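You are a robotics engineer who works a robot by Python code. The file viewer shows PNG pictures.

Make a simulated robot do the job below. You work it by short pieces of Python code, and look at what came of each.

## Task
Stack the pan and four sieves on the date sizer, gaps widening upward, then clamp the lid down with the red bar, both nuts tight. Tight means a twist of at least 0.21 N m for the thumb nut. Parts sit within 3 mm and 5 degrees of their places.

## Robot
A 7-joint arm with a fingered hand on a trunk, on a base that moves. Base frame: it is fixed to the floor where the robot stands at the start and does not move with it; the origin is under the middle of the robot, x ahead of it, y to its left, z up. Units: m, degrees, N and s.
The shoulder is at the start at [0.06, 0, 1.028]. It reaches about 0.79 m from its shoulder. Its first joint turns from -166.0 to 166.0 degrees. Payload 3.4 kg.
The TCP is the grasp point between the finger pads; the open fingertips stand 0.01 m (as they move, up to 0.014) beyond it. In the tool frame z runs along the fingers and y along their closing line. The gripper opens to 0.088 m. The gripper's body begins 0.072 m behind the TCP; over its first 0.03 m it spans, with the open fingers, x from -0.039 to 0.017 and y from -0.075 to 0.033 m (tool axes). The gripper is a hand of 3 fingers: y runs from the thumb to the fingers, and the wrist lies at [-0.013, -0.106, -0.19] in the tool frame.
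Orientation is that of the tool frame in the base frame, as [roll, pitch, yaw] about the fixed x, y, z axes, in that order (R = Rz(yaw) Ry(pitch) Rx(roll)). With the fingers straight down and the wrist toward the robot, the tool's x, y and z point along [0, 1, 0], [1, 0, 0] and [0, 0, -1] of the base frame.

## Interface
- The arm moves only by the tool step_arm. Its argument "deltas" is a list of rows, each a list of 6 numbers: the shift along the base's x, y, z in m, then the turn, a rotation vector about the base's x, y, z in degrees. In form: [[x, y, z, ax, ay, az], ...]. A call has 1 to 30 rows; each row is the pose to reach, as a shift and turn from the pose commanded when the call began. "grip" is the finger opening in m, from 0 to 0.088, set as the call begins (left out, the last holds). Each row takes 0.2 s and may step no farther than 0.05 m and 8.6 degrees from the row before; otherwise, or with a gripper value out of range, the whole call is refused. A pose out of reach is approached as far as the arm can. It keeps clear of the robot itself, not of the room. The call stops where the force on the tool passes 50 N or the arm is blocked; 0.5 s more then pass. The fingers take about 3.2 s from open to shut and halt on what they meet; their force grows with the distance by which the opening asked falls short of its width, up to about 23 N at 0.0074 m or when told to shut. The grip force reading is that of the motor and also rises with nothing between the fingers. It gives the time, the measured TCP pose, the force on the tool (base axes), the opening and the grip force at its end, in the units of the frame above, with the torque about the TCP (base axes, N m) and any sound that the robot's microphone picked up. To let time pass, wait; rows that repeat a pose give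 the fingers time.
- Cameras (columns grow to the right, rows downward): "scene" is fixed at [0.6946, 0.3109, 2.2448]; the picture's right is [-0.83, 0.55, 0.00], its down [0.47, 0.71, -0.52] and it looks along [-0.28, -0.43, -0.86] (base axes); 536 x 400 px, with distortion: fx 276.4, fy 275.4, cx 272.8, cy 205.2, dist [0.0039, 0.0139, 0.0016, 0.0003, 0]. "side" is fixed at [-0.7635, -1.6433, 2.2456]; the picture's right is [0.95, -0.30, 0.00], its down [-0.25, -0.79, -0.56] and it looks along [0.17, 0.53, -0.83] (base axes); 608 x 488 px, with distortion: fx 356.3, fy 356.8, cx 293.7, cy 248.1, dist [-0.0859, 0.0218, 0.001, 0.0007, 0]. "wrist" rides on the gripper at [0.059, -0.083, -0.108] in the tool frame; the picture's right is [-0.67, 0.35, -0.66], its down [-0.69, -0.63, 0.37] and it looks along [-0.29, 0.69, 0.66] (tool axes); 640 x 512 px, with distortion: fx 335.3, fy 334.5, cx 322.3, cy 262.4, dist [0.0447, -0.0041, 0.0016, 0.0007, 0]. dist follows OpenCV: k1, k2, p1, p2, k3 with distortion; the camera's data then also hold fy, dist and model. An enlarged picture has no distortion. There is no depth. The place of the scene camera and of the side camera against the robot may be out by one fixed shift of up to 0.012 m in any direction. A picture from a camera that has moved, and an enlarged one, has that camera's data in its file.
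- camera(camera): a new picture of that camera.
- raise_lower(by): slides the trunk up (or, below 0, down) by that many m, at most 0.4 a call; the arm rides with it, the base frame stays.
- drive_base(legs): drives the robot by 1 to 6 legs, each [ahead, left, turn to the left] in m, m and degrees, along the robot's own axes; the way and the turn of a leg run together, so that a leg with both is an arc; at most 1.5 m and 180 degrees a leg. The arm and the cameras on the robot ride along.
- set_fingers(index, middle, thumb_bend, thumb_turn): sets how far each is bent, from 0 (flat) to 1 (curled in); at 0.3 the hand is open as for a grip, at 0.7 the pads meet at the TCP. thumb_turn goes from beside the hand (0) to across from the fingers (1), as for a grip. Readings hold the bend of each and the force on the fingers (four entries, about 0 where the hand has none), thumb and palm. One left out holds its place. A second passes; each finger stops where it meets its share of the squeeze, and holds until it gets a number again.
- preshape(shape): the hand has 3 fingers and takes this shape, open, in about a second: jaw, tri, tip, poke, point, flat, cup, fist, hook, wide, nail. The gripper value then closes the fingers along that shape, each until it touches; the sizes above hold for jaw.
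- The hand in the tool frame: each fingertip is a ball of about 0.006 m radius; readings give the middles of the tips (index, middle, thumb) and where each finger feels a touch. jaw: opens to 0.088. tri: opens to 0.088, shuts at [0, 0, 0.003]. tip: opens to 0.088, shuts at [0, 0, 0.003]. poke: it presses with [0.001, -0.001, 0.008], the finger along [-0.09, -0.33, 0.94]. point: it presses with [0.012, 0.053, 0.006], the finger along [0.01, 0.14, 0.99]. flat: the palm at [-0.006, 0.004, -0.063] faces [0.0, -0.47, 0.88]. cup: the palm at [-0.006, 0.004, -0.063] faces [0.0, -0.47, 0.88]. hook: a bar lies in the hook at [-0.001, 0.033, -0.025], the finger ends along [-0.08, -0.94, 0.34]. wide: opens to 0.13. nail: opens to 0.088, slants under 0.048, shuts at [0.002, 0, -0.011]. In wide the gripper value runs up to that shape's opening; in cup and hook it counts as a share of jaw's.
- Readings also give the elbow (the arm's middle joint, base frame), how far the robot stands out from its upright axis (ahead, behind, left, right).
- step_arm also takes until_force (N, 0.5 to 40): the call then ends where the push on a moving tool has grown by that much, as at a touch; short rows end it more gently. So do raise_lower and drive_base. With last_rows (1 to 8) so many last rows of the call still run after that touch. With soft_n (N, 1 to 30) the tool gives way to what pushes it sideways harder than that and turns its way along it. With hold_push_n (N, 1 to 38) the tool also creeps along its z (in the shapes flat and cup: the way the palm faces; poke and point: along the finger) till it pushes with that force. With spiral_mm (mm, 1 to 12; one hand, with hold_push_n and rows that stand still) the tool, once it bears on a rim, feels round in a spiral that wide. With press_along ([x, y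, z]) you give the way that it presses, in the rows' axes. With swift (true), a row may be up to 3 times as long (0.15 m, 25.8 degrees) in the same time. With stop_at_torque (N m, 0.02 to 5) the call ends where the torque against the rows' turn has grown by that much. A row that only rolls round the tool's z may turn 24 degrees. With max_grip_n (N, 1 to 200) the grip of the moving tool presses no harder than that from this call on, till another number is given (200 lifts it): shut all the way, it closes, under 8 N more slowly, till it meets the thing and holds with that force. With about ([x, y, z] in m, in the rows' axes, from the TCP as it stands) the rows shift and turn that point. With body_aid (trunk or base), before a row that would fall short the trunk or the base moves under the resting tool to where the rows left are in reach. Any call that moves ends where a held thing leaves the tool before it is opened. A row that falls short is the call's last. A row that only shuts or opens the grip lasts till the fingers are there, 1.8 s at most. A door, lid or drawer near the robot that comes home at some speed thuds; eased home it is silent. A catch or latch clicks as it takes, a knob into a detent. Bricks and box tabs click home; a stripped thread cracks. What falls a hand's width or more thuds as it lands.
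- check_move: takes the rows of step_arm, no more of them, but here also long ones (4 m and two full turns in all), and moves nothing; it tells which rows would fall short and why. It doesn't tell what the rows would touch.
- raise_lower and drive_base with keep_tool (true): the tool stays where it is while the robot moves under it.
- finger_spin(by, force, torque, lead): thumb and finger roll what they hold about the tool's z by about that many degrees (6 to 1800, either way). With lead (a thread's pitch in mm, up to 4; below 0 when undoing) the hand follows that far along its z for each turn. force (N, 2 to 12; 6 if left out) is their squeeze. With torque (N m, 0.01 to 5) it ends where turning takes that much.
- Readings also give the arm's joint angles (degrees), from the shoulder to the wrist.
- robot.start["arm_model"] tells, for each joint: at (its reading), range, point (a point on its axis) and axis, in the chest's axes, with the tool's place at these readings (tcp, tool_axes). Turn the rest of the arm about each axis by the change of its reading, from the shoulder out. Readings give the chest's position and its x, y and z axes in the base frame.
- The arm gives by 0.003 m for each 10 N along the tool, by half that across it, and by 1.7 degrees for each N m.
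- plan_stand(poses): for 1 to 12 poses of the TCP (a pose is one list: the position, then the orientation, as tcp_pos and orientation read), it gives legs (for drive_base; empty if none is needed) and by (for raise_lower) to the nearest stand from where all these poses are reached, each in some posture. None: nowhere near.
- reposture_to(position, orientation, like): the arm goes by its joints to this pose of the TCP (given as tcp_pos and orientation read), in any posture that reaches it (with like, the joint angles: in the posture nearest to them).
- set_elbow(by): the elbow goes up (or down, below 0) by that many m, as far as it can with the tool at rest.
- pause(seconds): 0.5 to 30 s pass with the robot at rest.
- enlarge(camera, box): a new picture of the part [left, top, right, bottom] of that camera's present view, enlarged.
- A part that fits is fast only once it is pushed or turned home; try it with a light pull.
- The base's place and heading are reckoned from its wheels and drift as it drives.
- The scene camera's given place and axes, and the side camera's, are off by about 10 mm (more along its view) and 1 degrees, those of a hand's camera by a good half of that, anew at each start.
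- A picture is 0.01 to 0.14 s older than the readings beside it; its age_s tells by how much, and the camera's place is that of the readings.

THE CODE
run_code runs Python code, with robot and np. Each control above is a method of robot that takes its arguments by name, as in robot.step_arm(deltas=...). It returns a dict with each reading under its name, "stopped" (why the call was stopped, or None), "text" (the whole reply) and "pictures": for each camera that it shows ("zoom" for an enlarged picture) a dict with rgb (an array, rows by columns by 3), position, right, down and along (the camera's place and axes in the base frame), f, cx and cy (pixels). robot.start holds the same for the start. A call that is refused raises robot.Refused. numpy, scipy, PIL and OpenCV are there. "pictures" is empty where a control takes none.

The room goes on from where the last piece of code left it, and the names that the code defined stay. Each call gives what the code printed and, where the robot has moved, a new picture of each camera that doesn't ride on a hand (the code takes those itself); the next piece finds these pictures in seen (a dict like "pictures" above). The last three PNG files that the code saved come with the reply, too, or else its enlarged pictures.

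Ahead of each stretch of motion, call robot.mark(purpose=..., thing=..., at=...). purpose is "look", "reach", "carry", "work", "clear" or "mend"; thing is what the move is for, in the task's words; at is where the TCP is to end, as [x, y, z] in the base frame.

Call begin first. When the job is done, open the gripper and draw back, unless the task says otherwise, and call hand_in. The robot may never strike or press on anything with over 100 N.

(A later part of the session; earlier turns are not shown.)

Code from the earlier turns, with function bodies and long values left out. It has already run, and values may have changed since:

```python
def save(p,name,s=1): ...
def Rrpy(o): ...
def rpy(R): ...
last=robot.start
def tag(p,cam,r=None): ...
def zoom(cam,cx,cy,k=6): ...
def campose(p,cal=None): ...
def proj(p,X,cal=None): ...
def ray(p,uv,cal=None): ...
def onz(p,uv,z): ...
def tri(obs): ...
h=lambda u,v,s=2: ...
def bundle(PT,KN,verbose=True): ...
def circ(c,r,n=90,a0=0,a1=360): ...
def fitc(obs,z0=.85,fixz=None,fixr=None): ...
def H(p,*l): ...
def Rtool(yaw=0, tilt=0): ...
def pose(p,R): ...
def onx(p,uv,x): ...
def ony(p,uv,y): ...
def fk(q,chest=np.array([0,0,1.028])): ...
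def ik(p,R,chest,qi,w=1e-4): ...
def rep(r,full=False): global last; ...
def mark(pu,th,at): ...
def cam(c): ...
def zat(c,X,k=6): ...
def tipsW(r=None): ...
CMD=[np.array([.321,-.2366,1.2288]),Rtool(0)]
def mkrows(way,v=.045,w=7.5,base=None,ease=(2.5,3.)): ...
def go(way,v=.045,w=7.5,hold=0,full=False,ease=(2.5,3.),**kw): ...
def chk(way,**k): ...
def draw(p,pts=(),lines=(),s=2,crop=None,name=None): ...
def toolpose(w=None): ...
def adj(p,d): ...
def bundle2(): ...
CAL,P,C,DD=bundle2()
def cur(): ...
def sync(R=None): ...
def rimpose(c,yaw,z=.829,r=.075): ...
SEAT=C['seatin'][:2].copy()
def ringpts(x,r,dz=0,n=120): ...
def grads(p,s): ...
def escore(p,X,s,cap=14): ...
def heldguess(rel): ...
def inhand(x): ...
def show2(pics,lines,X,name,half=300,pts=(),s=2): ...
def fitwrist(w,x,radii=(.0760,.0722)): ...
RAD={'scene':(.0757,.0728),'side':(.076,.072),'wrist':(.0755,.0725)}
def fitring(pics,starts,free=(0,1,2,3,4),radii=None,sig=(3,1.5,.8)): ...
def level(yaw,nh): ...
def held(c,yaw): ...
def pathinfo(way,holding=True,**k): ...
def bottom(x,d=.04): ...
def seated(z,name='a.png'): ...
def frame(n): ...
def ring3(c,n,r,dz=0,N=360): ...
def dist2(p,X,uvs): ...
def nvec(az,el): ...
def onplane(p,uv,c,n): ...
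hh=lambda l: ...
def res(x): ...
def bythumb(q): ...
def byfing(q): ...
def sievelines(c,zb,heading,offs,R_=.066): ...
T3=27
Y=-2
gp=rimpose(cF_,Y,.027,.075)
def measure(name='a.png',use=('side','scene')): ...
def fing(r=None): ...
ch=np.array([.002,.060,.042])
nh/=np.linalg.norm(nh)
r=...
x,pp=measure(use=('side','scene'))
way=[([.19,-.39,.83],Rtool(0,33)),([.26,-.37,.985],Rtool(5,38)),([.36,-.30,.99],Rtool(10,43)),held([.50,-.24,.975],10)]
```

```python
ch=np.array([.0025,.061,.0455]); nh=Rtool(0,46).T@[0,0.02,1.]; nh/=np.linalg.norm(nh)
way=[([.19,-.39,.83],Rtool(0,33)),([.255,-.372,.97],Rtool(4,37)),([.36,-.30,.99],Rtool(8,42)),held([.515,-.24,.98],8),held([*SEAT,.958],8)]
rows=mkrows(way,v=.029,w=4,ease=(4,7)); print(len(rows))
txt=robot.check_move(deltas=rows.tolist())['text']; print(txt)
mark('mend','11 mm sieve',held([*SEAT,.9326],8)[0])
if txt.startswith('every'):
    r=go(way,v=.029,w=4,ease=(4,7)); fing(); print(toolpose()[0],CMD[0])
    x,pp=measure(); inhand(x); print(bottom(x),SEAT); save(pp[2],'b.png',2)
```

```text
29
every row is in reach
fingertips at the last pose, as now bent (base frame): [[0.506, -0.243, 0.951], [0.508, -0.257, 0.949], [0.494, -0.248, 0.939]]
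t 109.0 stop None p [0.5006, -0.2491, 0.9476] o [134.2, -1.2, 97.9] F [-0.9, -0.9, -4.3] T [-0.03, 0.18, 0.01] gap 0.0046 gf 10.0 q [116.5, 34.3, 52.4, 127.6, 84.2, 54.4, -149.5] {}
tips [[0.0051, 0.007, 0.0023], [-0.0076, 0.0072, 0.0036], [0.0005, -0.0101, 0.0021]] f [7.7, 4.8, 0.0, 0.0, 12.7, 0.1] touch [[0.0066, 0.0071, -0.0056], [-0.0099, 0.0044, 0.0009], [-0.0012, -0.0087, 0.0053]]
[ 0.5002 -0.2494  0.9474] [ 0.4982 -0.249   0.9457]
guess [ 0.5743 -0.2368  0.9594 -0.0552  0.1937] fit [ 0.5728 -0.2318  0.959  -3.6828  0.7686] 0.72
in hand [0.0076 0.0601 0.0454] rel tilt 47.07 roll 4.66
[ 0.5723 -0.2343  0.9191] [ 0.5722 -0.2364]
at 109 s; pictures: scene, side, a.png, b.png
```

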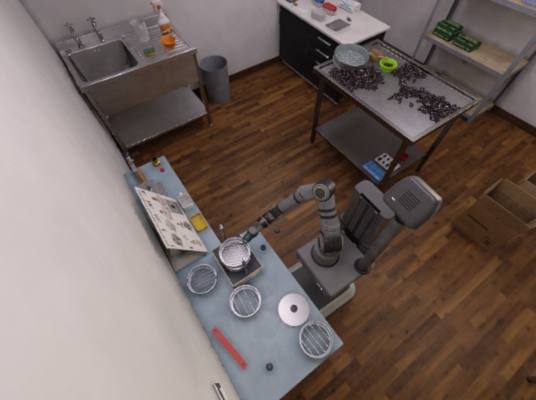

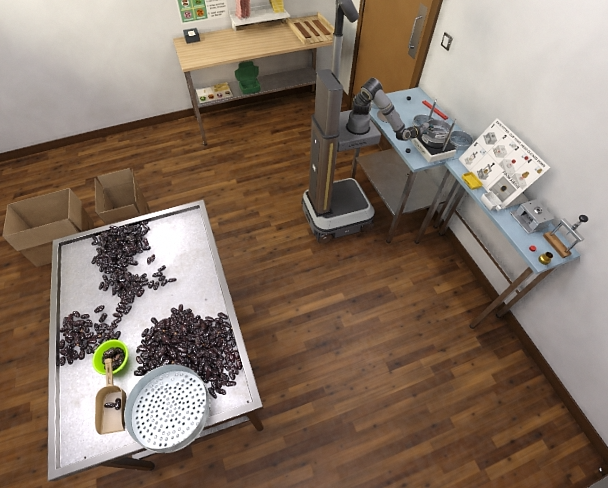

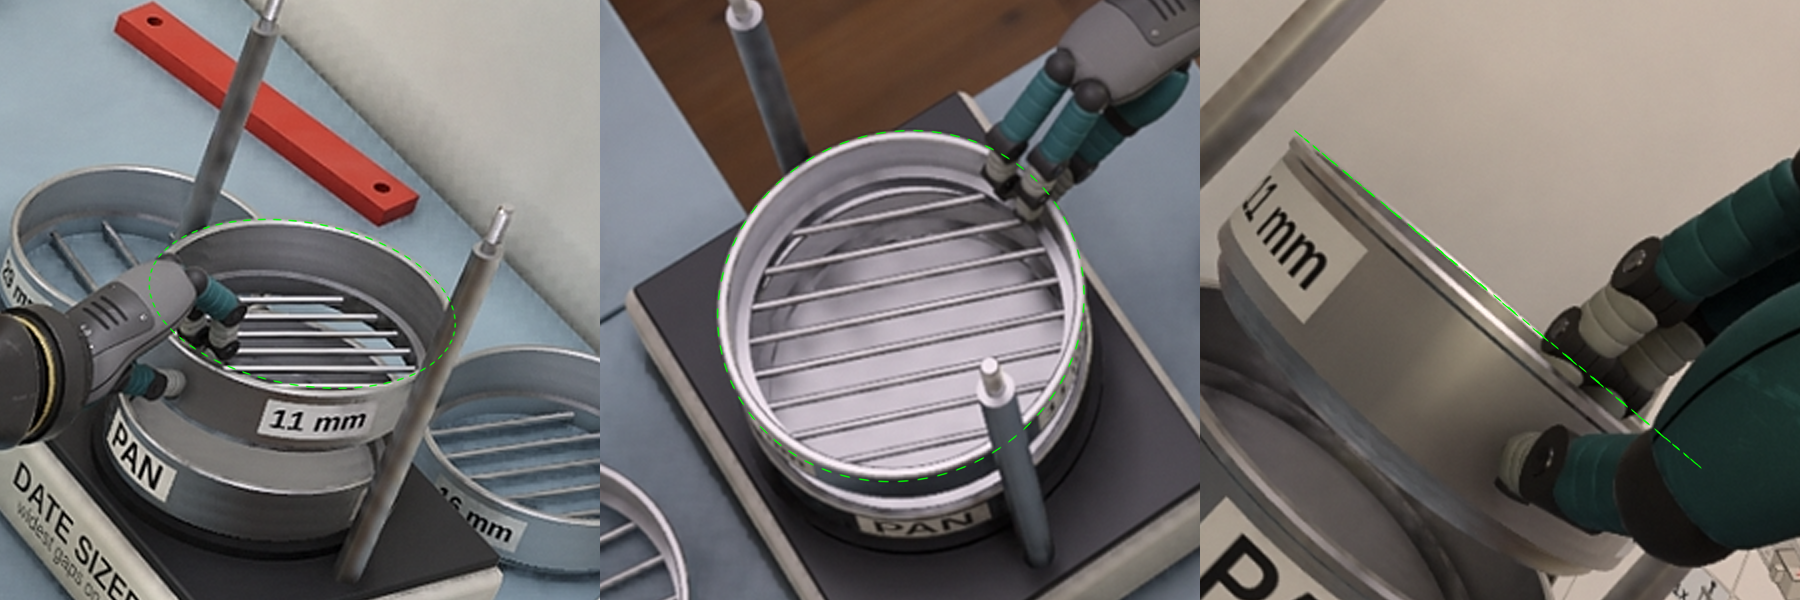

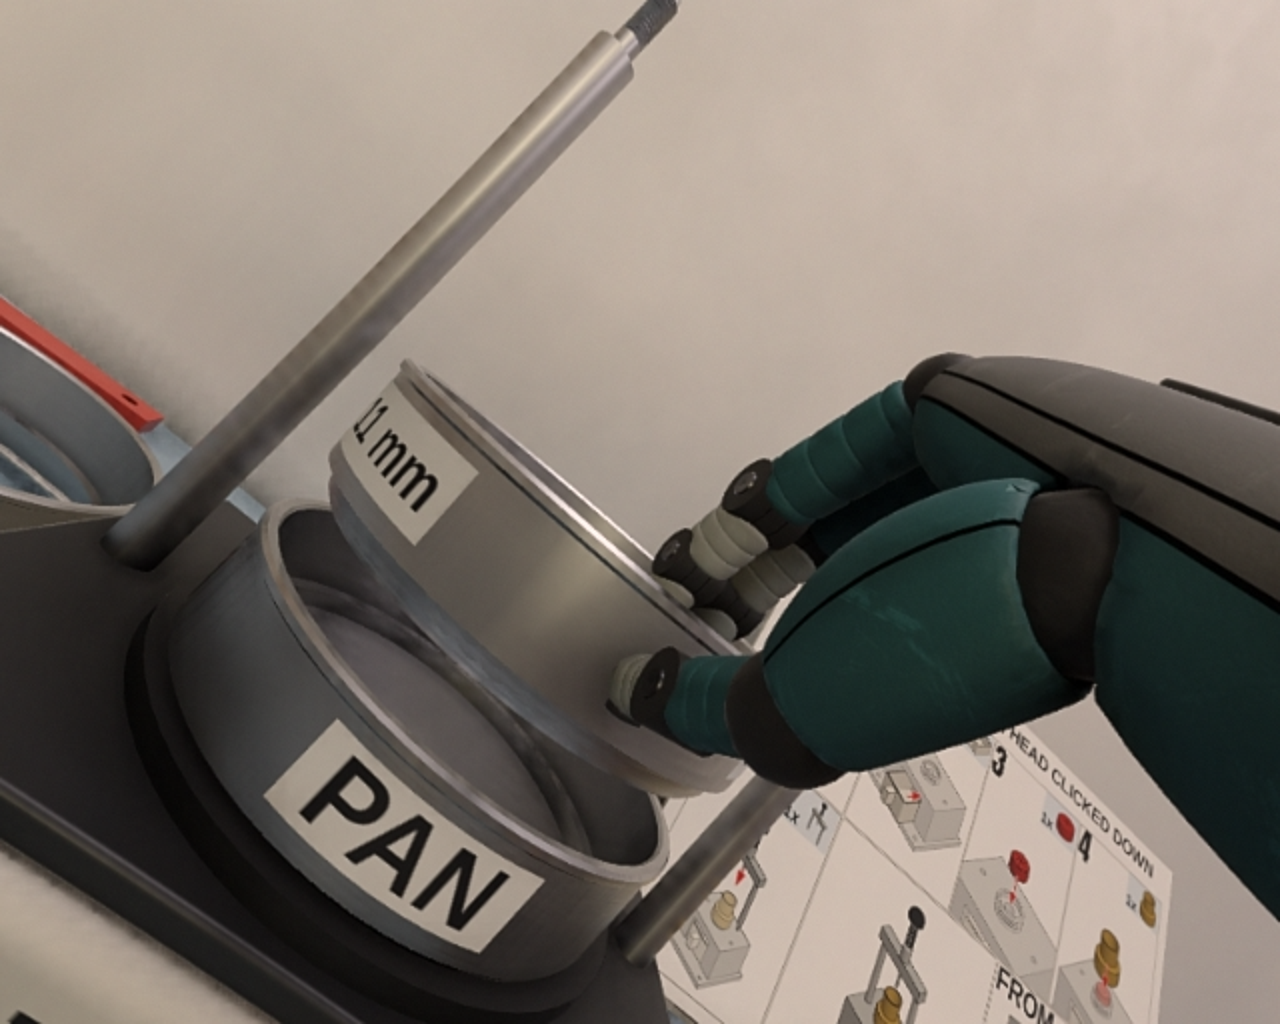

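```python
ch=np.array([.004,.0603,.0452]); nh=Rtool(0,46.5).T@[0,0.045,1.]; nh/=np.linalg.norm(nh)
CMD[0]=CMD[0]+[.001,0,.0008]
way=[held([SEAT[0],SEAT[1]+.0003,.945],8),held([SEAT[0],SEAT[1]+.0003,.9305],8)]
r=go(way,v=.004,w=1,ease=(2,3),until_force=7,hold=2); fing(); print(toolpose()[0],CMD[0],r.get('mean force'))
x=seated(.9326); inhand(x); save(cam('wrist'),'b.png',2)
```

```text
t 111.5 stop stopped in row 10: the force on the tool changed by as much as was asked; the commanded pose now lies on the row's line, as far along as the tool got p [0.4993, -0.2496, 0.9228] o [133.8, -2.6, 97.7] F [0.1, -0.5, 0.1] T [-0.04, 0.16, 0.03] gap 0.0052 gf 10.4 q [114.2, 40.0, 49.1, 126.7, 83.4, 53.6, -152.6] {}
tips [[0.0051, 0.007, 0.0023], [-0.0083, 0.0067, 0.0023], [-0.0008, -0.0087, 0.0019]] f [8.1, 4.5, 0.1, 0.0, 12.5, 0.0] touch [[0.0061, 0.0089, -0.0048], [-0.0104, 0.0048, 0.0013], [-0.0006, -0.0068, 0.006]]
[ 0.4991 -0.2504  0.9225] [ 0.4991 -0.2504  0.9225] None
rim [ 0.5718 -0.2355  0.9348  0.2392 -0.5419] 0.766 off [-0.0004  0.0008]
in hand [0.0053 0.0599 0.0452] rel tilt 45.78 roll 2.48
at 111 s; pictures: scene, side, a.png, b.png
```

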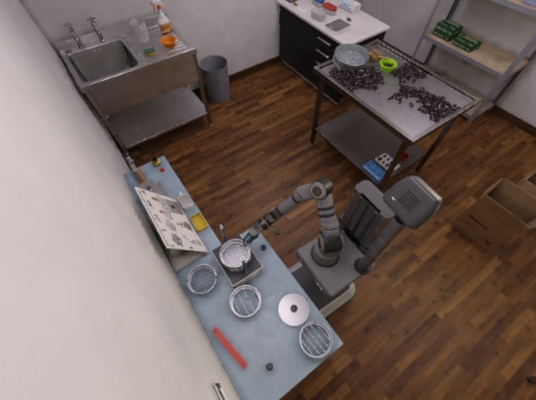

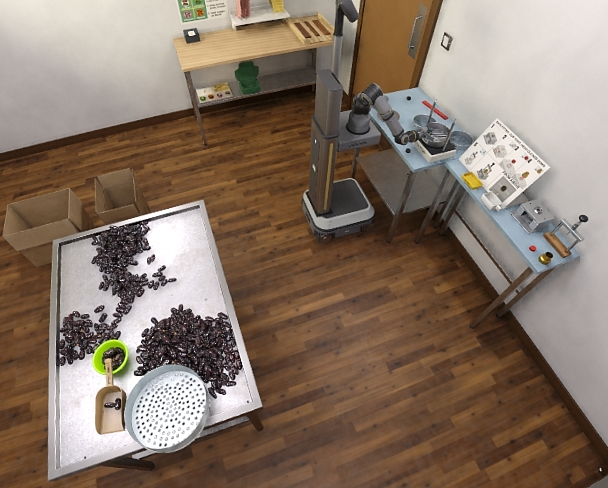

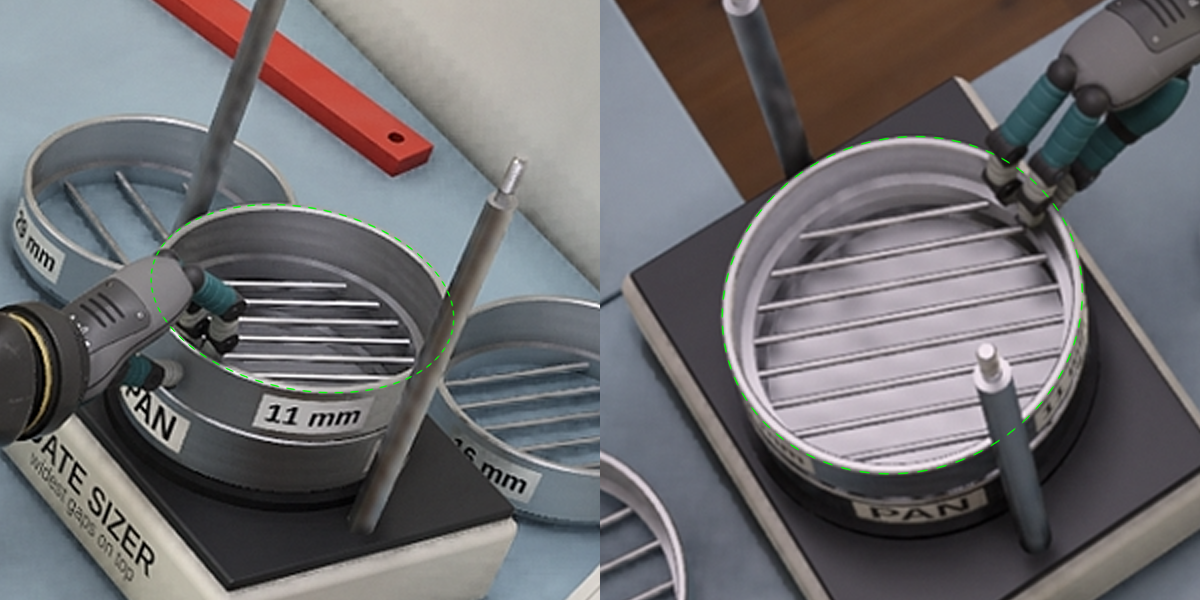

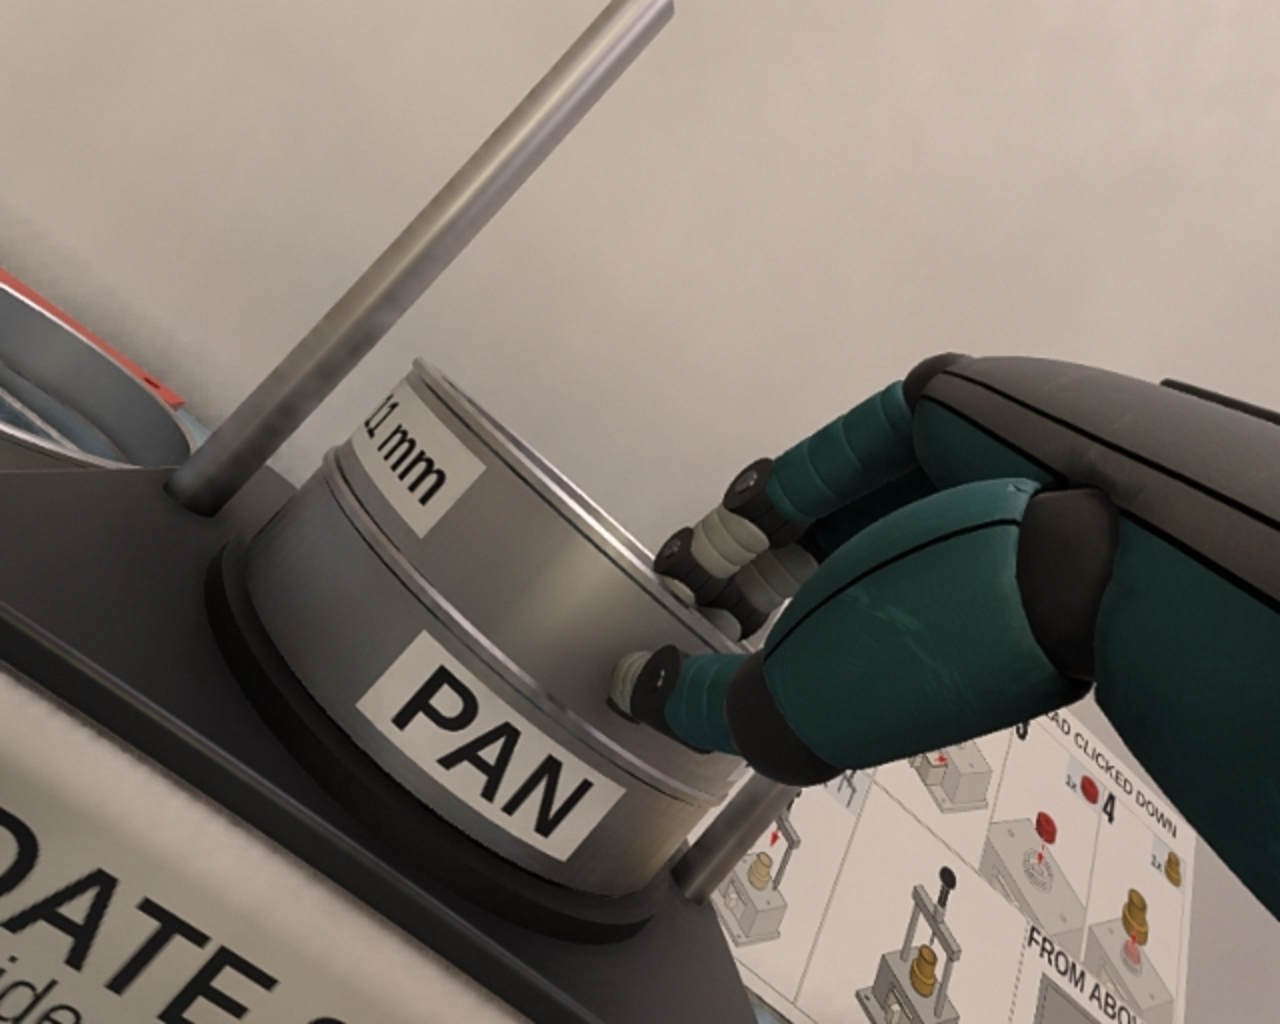

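```python
p1=CMD[0].copy()
mark('clear','11 mm sieve',p1+[0,0,.06])
go([(p1,CMD[1])],grip=.024)
x11=seated(.934)
Y=-72; c16=np.array([.7728,-.2447]); gp=rimpose(c16,Y,.8255,.075)
way=[(p1+[-.004,0,.055],Rtool(6,44)),([.505,-.225,1.09],Rtool(-10,36)),([.57,-.17,1.16],Rtool(-35,28)),([.68,-.145,1.12],Rtool(-60,T3)),(gp+[-.005,.004,.16],Rtool(Y,T3)),(gp+[0,0,.04],Rtool(Y,T3))]
pathinfo(way+[(gp,Rtool(Y,T3))],holding=False)
```

```text
t 112.6 stop None p [0.4991, -0.2489, 0.9238] o [133.7, -2.6, 97.8] F [0.4, -0.2, 0.6] T [0.03, 0.03, 0.02] gap 0.0266 gf 0.0 q [114.1, 40.2, 49.0, 126.6, 83.3, 53.6, -152.7] {}
rim [ 0.5724 -0.2355  0.9331  0.1648  0.8839] 0.769 off [0.0002 0.0008]
tcp | load-post, hand-post, wrist-shoulder
[[ 0.499 -0.25   0.922  9.     0.076  0.322]
 [ 0.497 -0.25   0.94   9.     0.077  0.316]
 [ 0.495 -0.25   0.975  9.     0.079  0.308]
 [ 0.497 -0.246  1.019  9.     0.081  0.298]
 [ 0.5   -0.235  1.061  9.     0.081  0.29 ]
 [ 0.506 -0.223  1.094  9.     0.068  0.289]
 [ 0.518 -0.208  1.122  9.     0.057  0.3  ]
 [ 0.537 -0.191  1.144  9.     0.051  0.321]
 [ 0.559 -0.175  1.158  9.     0.049  0.345]
 [ 0.584 -0.165  1.159  9.     0.047  0.367]
 [ 0.615 -0.156  1.151  9.     0.049  0.393]
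 [ 0.649 -0.148  1.138  9.     0.062  0.426]
 [ 0.684 -0.145  1.116  9.     0.085  0.463]
 [ 0.711 -0.152  1.082  9.     0.095  0.486]
 [ 0.731 -0.16   1.043  9.     0.091  0.502]
 [ 0.743 -0.168  1.002  9.     0.092  0.511]
 [ 0.748 -0.171  0.958  9.     0.094  0.509]
 [ 0.75  -0.172  0.914  9.     0.095  0.509]
 [ 0.751 -0.173  0.87   9.     0.096  0.511]
 [ 0.751 -0.173  0.84   9.     0.096  0.514]
 [ 0.751 -0.173  0.826  9.     0.096  0.516]]
min [9.     0.0464 0.2876]
20 rows: every row is in reach
fingertips at the last pose, as now bent (base frame): [[0.761, -0.187, 0.832], [0.748, -0.192, 0.832], [0.746, -0.156, 0.815]]
at 113 s; pictures: scene, side, a.png
```

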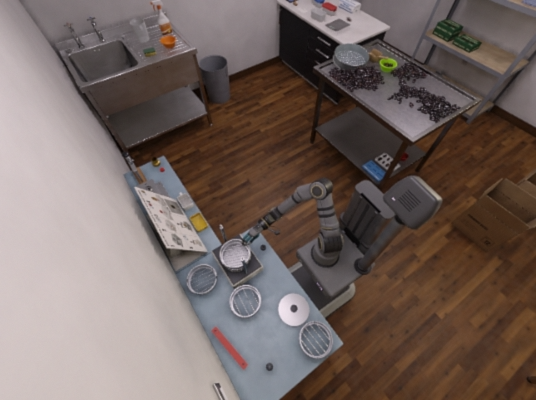

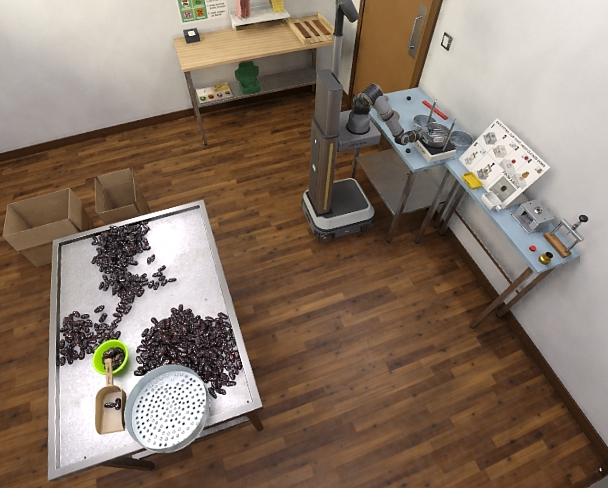

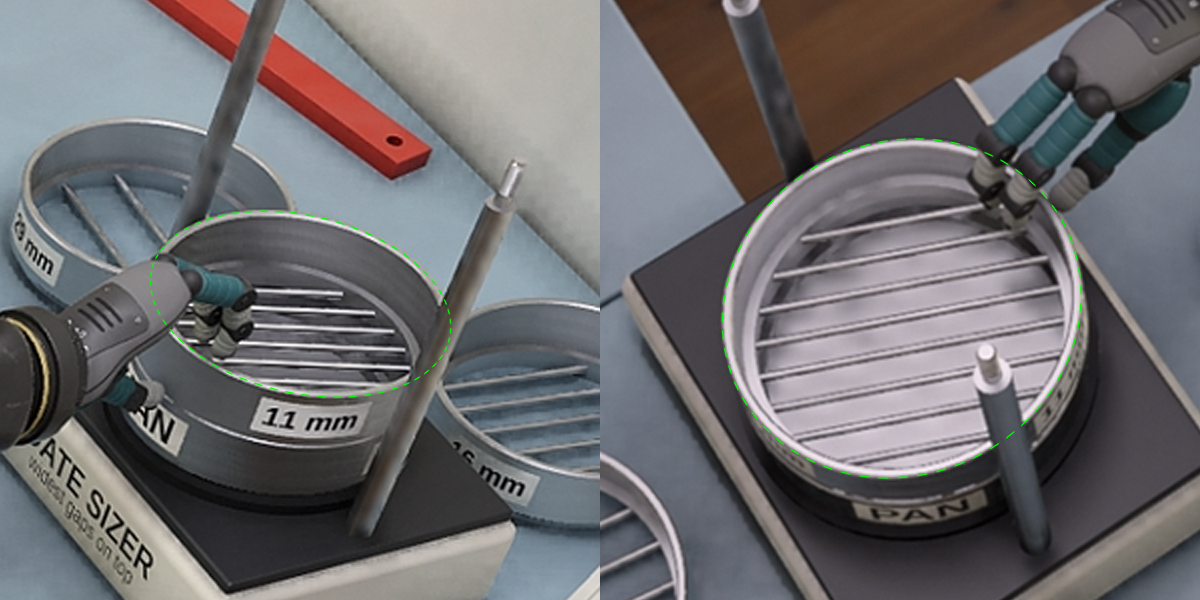

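```python
way[0]=(p1+[-.001,0,.055],Rtool(6,44))
mark('reach','16 mm sieve',gp)
r=go(way); t,_=toolpose(); print(t,CMD[0],r['elbow']); fing()
x11=seated(.933,'c.png')
L=[circ(C[k],C[k][3]) for k in('s16','s29','s22','lid')]
draw(cam('wrist'),[P['BL']],L,name='a.png'); show2([zat('side',[gp+[-.04,.05,.06]]),zat('scene',[gp+[-.04,.05,.06]])],L,gp+[-.04,.05,.06],'b.png',half=390)
```

```text
t 117.0 stop None p [0.7495, -0.1701, 0.8656] o [152.9, 0.0, 17.9] F [-0.4, 0.2, -1.0] T [0.01, 0.02, 0.0] gap 0.0273 gf 0.2 q [145.7, -80.6, 110.4, 68.4, 5.7, 40.7, 82.9] {}
[ 0.7509 -0.1711  0.8654] [ 0.7506 -0.1731  0.8655] [0.4052, 0.1209, 1.0565]
tips [[0.0042, 0.0183, 0.0031], [-0.0084, 0.0185, 0.0031], [0.0008, -0.0192, 0.002]] f [0.0, 0.0, 0.1, 0.0, 0.1, 0.0] touch None
rim [ 0.5723 -0.2353  0.9329 -0.1179  0.0015] 0.844 off [0.    0.001]
at 117 s; pictures: scene, side, c.png, a.png, b.png
```

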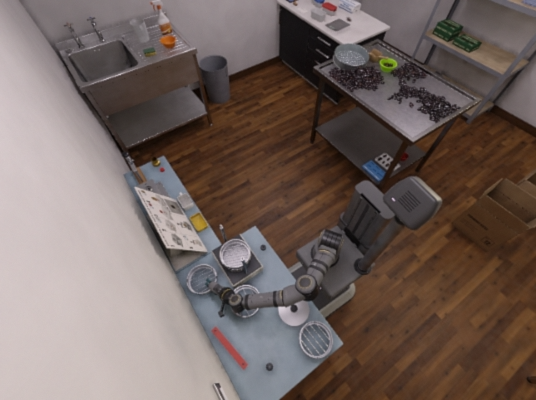

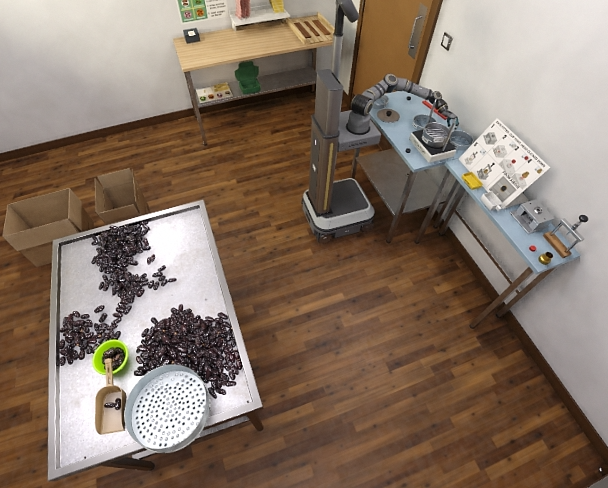

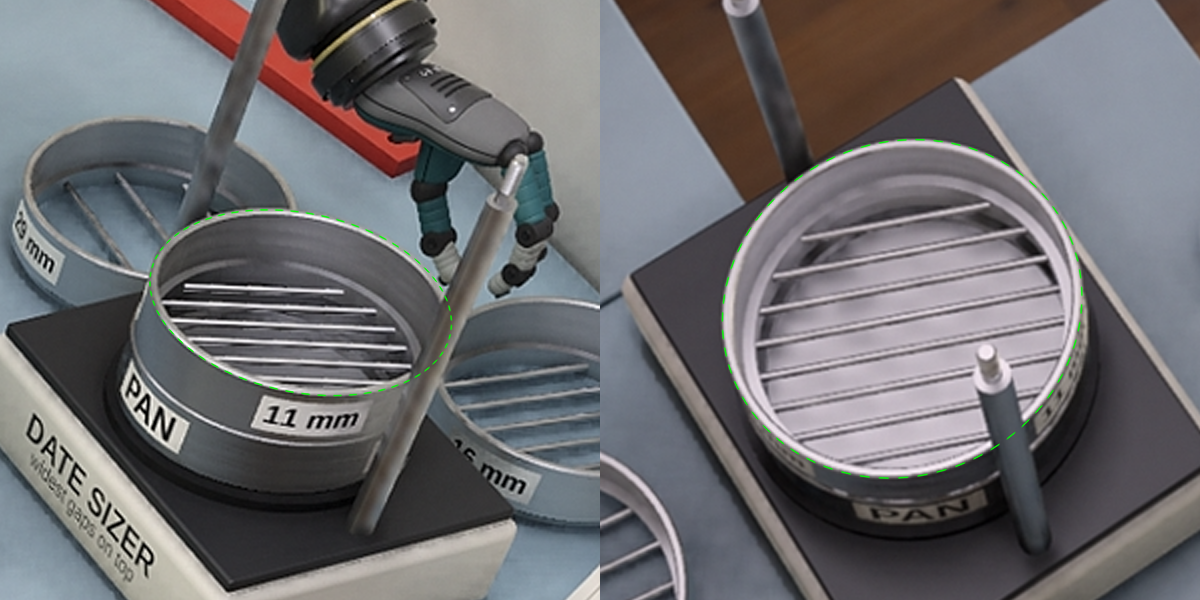

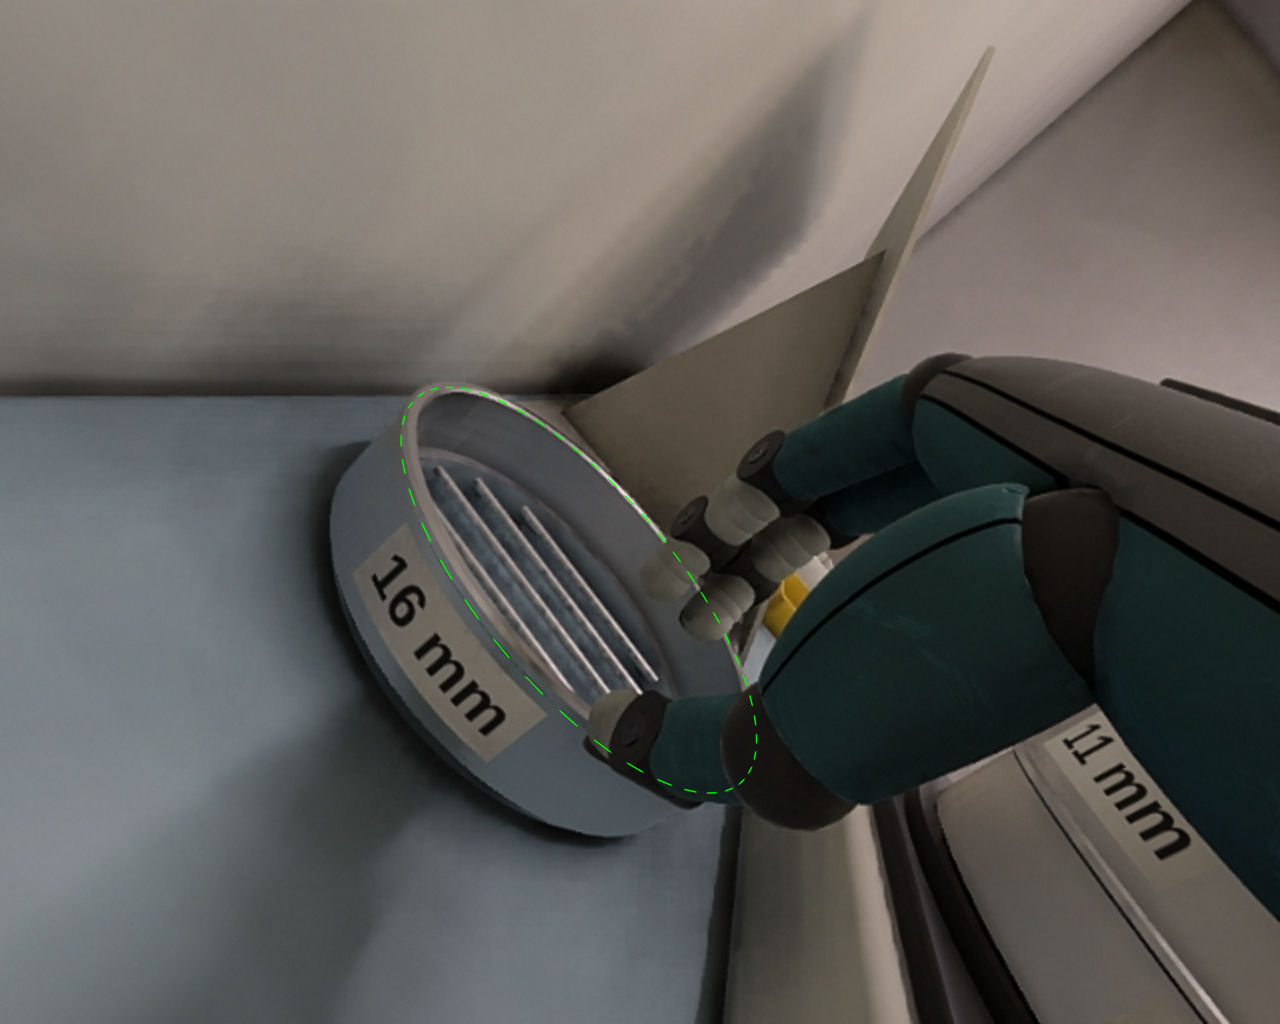

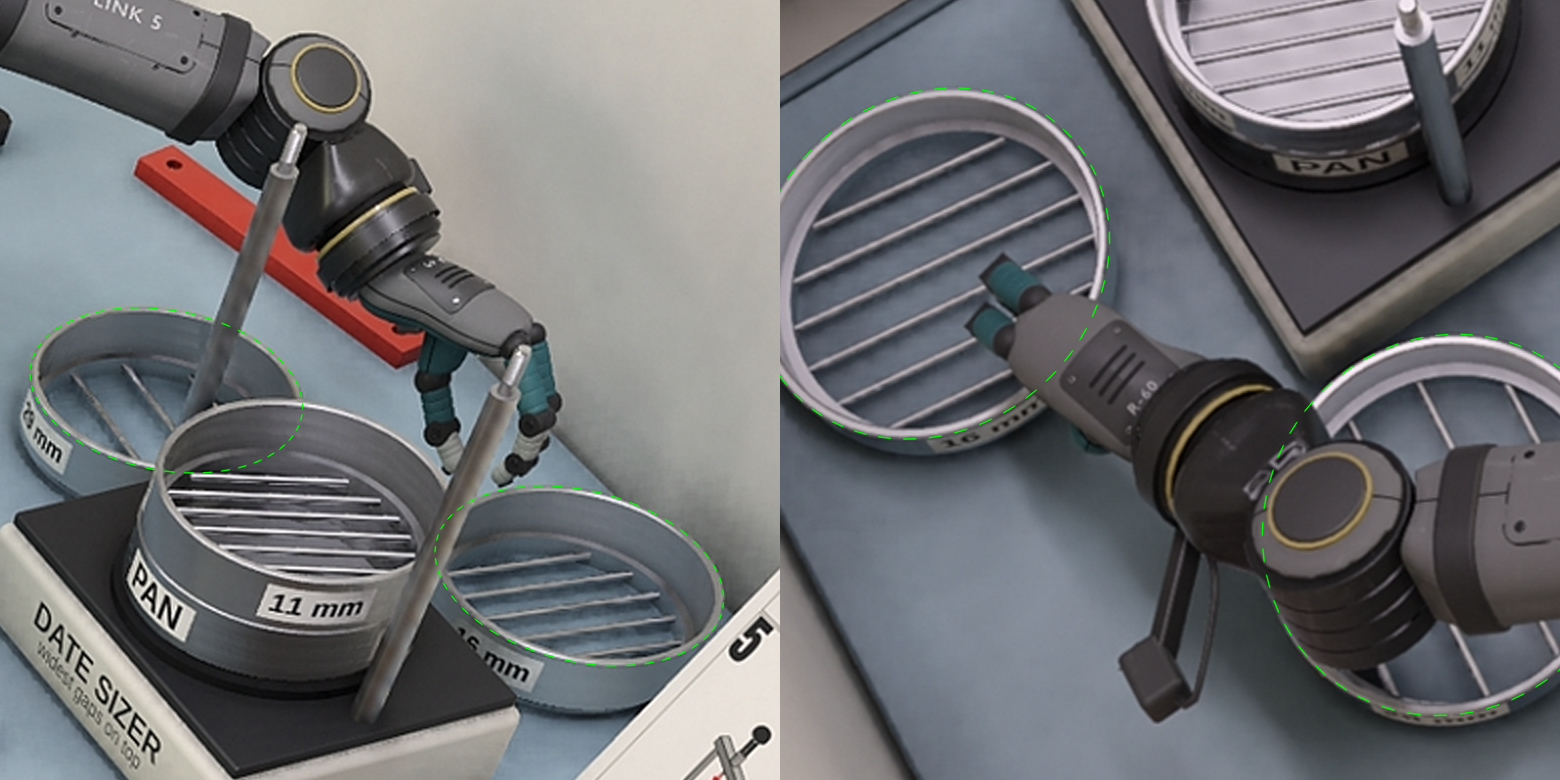

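```python
CMD[0]=CMD[0]+[0,.0015,0]
r=go([(gp,CMD[1])],v=.02,ease=(1.5,2)); t,_=toolpose(); print(t,gp); fing()
assert not r['stopped'] and np.linalg.norm(r['ft_force'])<2.5
r=go([(gp,CMD[1])],grip=.002); fing()
assert r['finger forces'][4]>5 and min(r['finger forces'][:2])>1 and abs(r['fingertips'][2][0])<.0025
mark('carry','16 mm sieve',[.499,-.25,.954])
r=go([(gp+[-.002,0,.03],Rtool(Y,33)),(gp+[-.01,0,.075],Rtool(Y,37))],v=.014,w=2.2,ease=(3,3)); fing()
x,pp=measure(); inhand(x);
```

```text
t 118.4 stop None p [0.7511, -0.1736, 0.8253] o [153.0, 0.1, 17.9] F [-0.4, 0.0, -0.3] T [0.0, 0.02, -0.03] gap 0.0273 gf 0.0 q [148.4, -82.4, 116.6, 66.3, -2.4, 39.4, 91.3] {}
[ 0.7503 -0.1747  0.8251] [ 0.7506 -0.1731  0.8255]
tips [[0.0042, 0.0183, 0.0031], [-0.0084, 0.0185, 0.0031], [0.0008, -0.0192, 0.002]] f [0.0, 0.1, 0.0, 0.0, 0.0, 0.1] touch None
t 120.4 stop None p [0.751, -0.1738, 0.8255] o [153.0, 0.1, 17.9] F [0.4, -0.4, 0.0] T [0.03, -0.02, 0.02] gap 0.0026 gf 5.4 q [148.5, -82.3, 116.6, 66.3, -2.4, 39.4, 91.3] {}
tips [[0.0054, 0.0062, 0.0033], [-0.009, 0.0073, 0.0044], [0.0002, -0.0076, 0.0016]] f [2.8, 2.9, 0.0, 0.0, 4.9, 0.0] touch [[0.0049, 0.0026, 0.0014], [-0.0091, 0.003, 0.0021], [-0.0004, -0.0034, 0.0041]]
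Traceback (most recent call last):
  File "code63", line 5, in <module>
    assert r['finger forces'][4]>5 and min(r['finger forces'][:2])>1 and abs(r['fingertips'][2][0])<.0025
           ^^^^^^^^^^^^^^^^^^^^^^^^^^^^^^^^^^^^^^^^^^^^^^^^^^^^^^^^^^^^^^^^^^^^^^^^^^^^^^^^^^^^^^^^^^^^^^
AssertionError
at 120 s; pictures: scene, side
```

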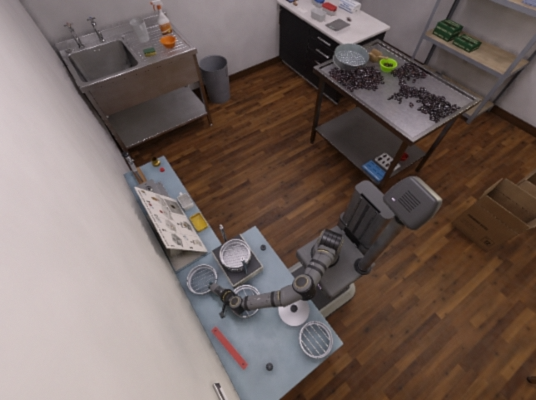

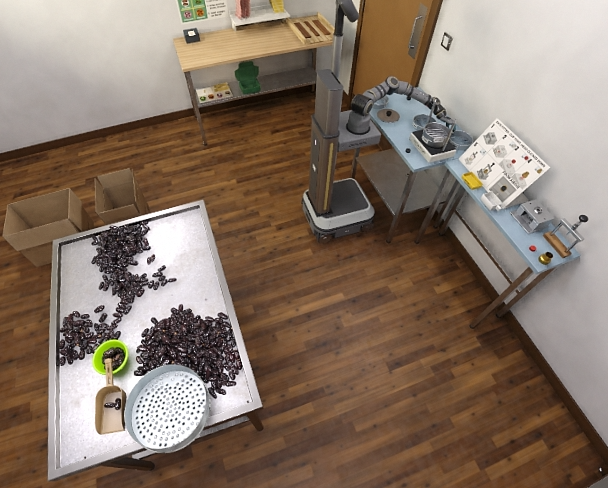

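```python
mark('carry','16 mm sieve',[.499,-.25,.954])
r=go([(gp+[-.002,0,.025],Rtool(Y,35)),(gp+[-.008,0,.055],Rtool(Y,39))],v=.012,w=2.5,ease=(3,3)); fing()
x,pp=measure(); inhand(x); save(zoom('wrist',320,290,3),'c.png',2)
```

```text
t 122.7 stop None p [0.7427, -0.1742, 0.8807] o [140.9, 0.2, 18.0] F [0.5, 0.3, -2.9] T [0.17, 0.05, 0.02] gap 0.0031 gf 3.6 q [142.8, -79.2, 115.7, 73.1, -21.5, 40.7, 105.4] {}
tips [[0.0049, 0.0094, 0.0036], [-0.009, 0.0073, 0.0044], [0.0, -0.0108, 0.0036]] f [4.7, 4.1, 0.0, 0.0, 8.5, 0.1] touch [[0.0045, 0.0093, -0.0018], [-0.0094, 0.0079, -0.0008], [-0.0015, -0.01, 0.007]]
guess [ 0.7704 -0.2456  0.8841  6.0679  4.9641] fit [ 0.7624 -0.2454  0.8691 12.9441  8.5892] 0.618
in hand [-0.0034  0.0487  0.0552] rel tilt 54.16 roll 3.83
at 123 s; pictures: scene, side, a.png, c.png
```

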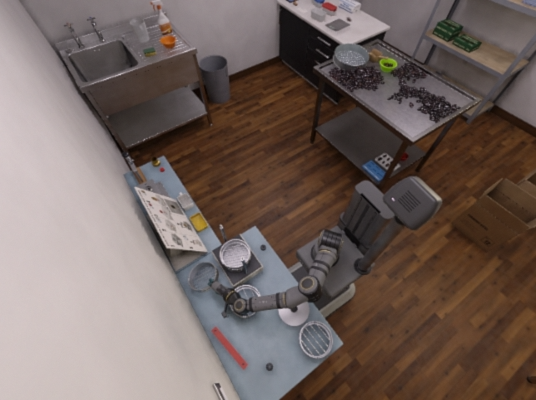

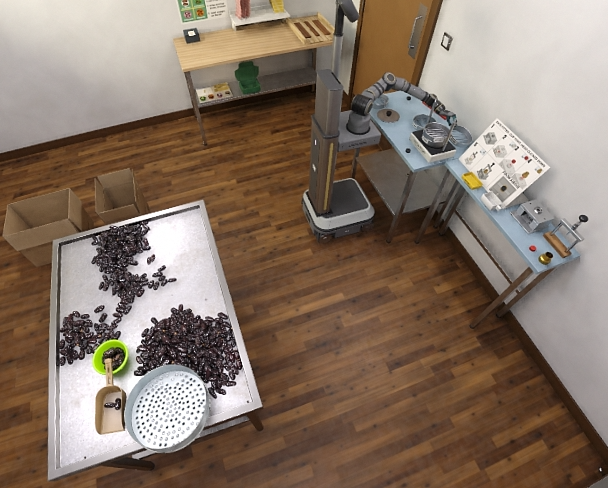

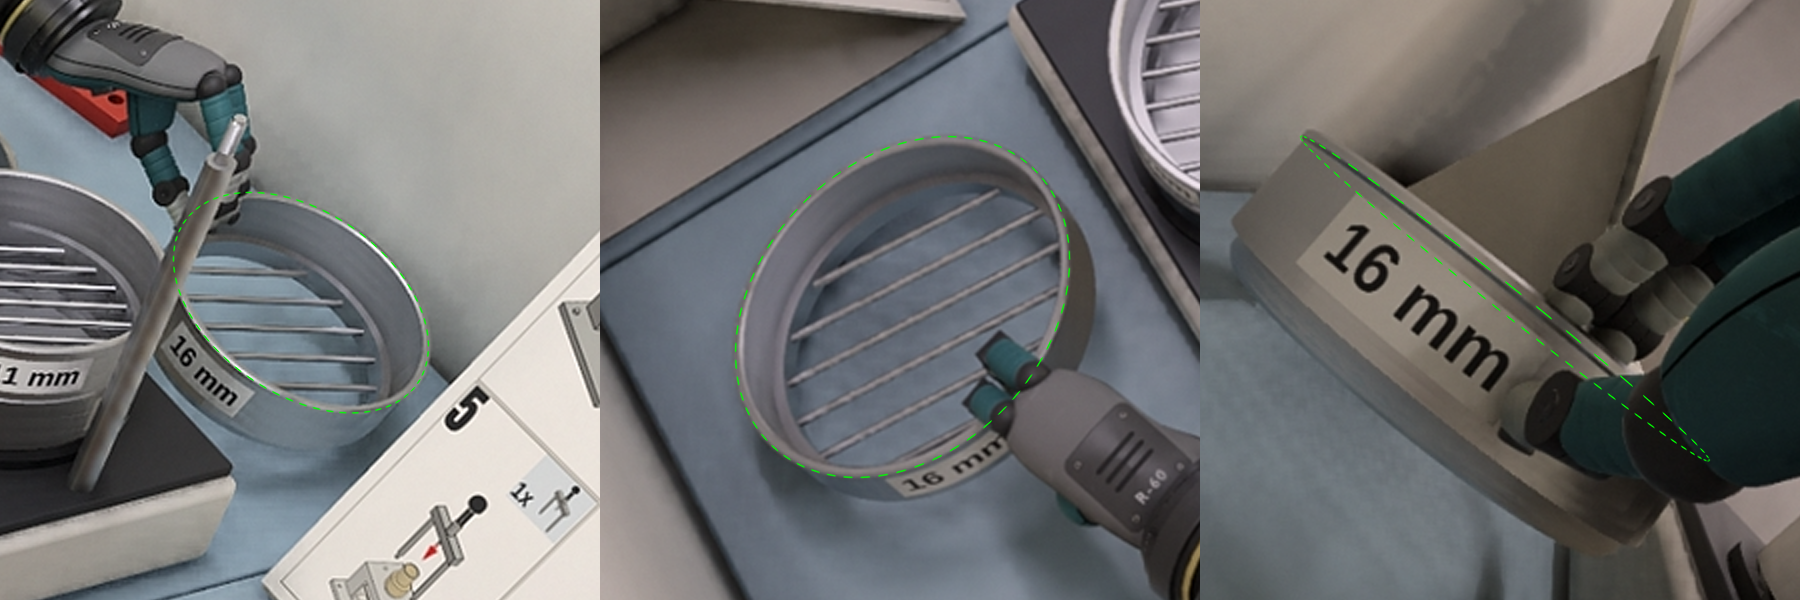

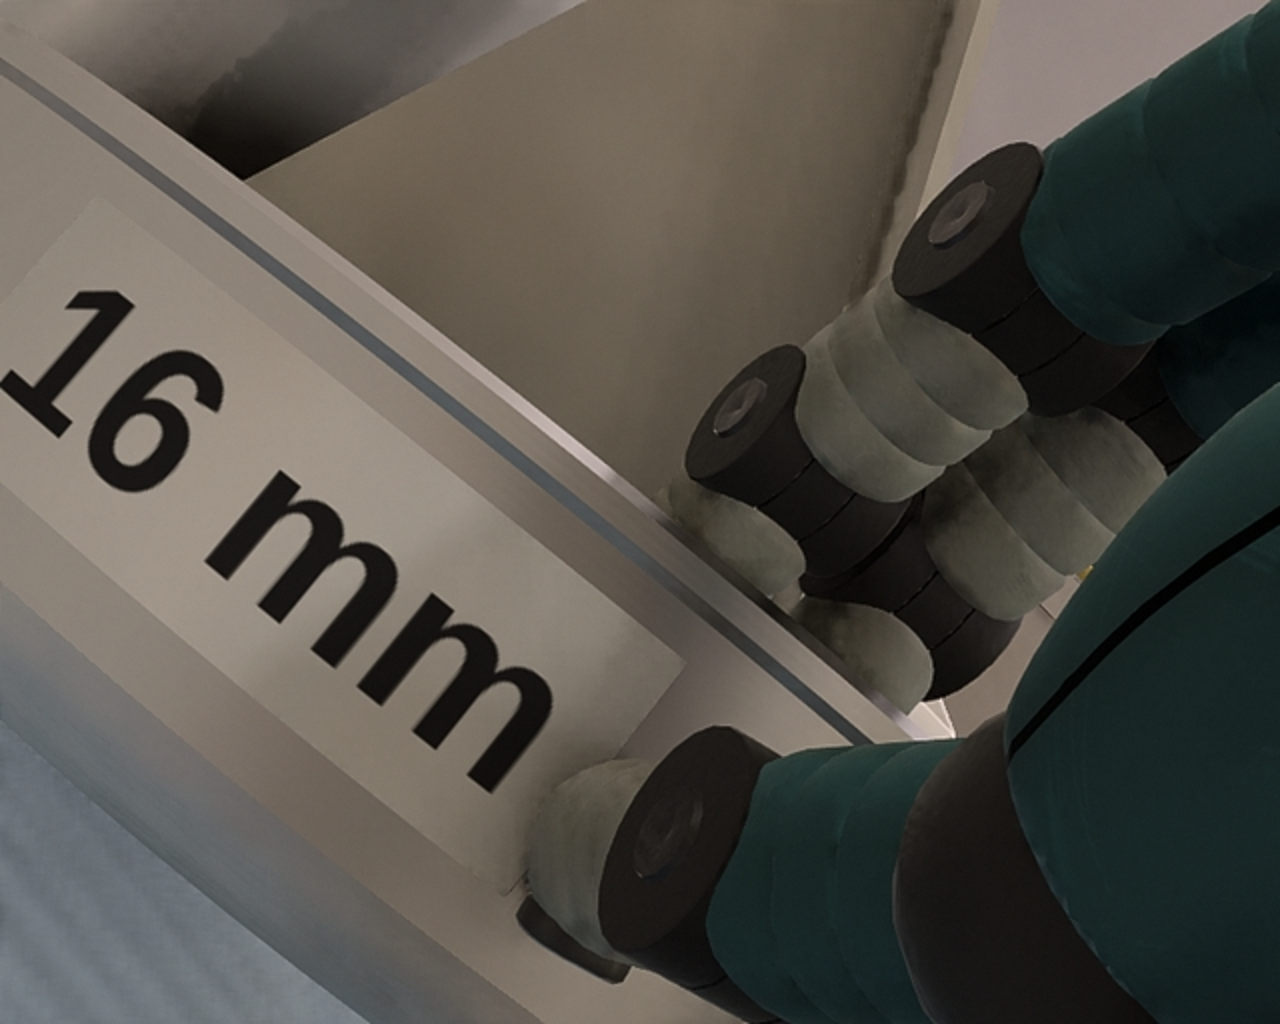

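```python
T4=35
gp=rimpose(c16+[-.004,0],Y,.822,.0755)
mark('mend','16 mm sieve',gp)
r=go([(gp+[0,0,.03],Rtool(Y,37)),(gp+[0,0,.009],Rtool(Y,T4))],v=.01,w=2.5,ease=(2,3)); fing()
r=go([(CMD[0],CMD[1])],grip=.016); fing()
c=np.r_[c16,.8386]; s_,c_=zat('side',[c]),zat('scene',[c])
x,sc_=fitring([s_,c_],[np.r_[c+[dx,dy,0],0,0] for dx in(-.012,-.006,0) for dy in(-.004,0,.004)],free=(0,1),sig=(1.5,.8)); print(x,sc_,toolpose()[0],rimpose(x,Y,.822,.0755))
show2([s_,c_,cam('wrist')],[ringpts(x,.076)],x[:3]+[-.03,.06,0],'a.png')
```

```text
t 124.7 stop None p [0.7473, -0.1741, 0.8315] o [144.8, 0.2, 18.0] F [-0.5, 0.0, -2.4] T [0.08, 0.0, 0.01] gap 0.0033 gf 6.9 q [146.5, -83.2, 119.0, 68.0, -18.3, 40.9, 105.6] {}
tips [[0.0053, 0.0067, 0.0028], [-0.0094, 0.006, 0.0039], [0.0005, -0.0078, 0.0014]] f [3.2, 2.7, 0.0, 0.0, 5.7, 0.0] touch [[0.0068, 0.0064, -0.0028], [-0.0092, 0.0022, 0.0012], [0.0013, -0.0042, 0.0047]]
t 125.9 stop None p [0.7468, -0.1744, 0.8311] o [144.7, 0.2, 18.0] F [-0.8, 0.2, -0.3] T [-0.01, 0.01, -0.01] gap 0.0162 gf 0.0 q [146.4, -83.3, 118.9, 68.2, -18.3, 40.8, 105.8] {}
tips [[0.0054, 0.0141, 0.0034], [-0.009, 0.0139, 0.0039], [0.0001, -0.0142, 0.0021]] f [0.1, 0.0, 0.0, 0.1, 0.0, 0.0] touch None
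[ 0.7643 -0.245   0.8386  0.      0.    ] 0.771 [ 0.7471 -0.1744  0.8318] [ 0.7419 -0.1729  0.822 ]
at 126 s; pictures: scene, side, a.png
```

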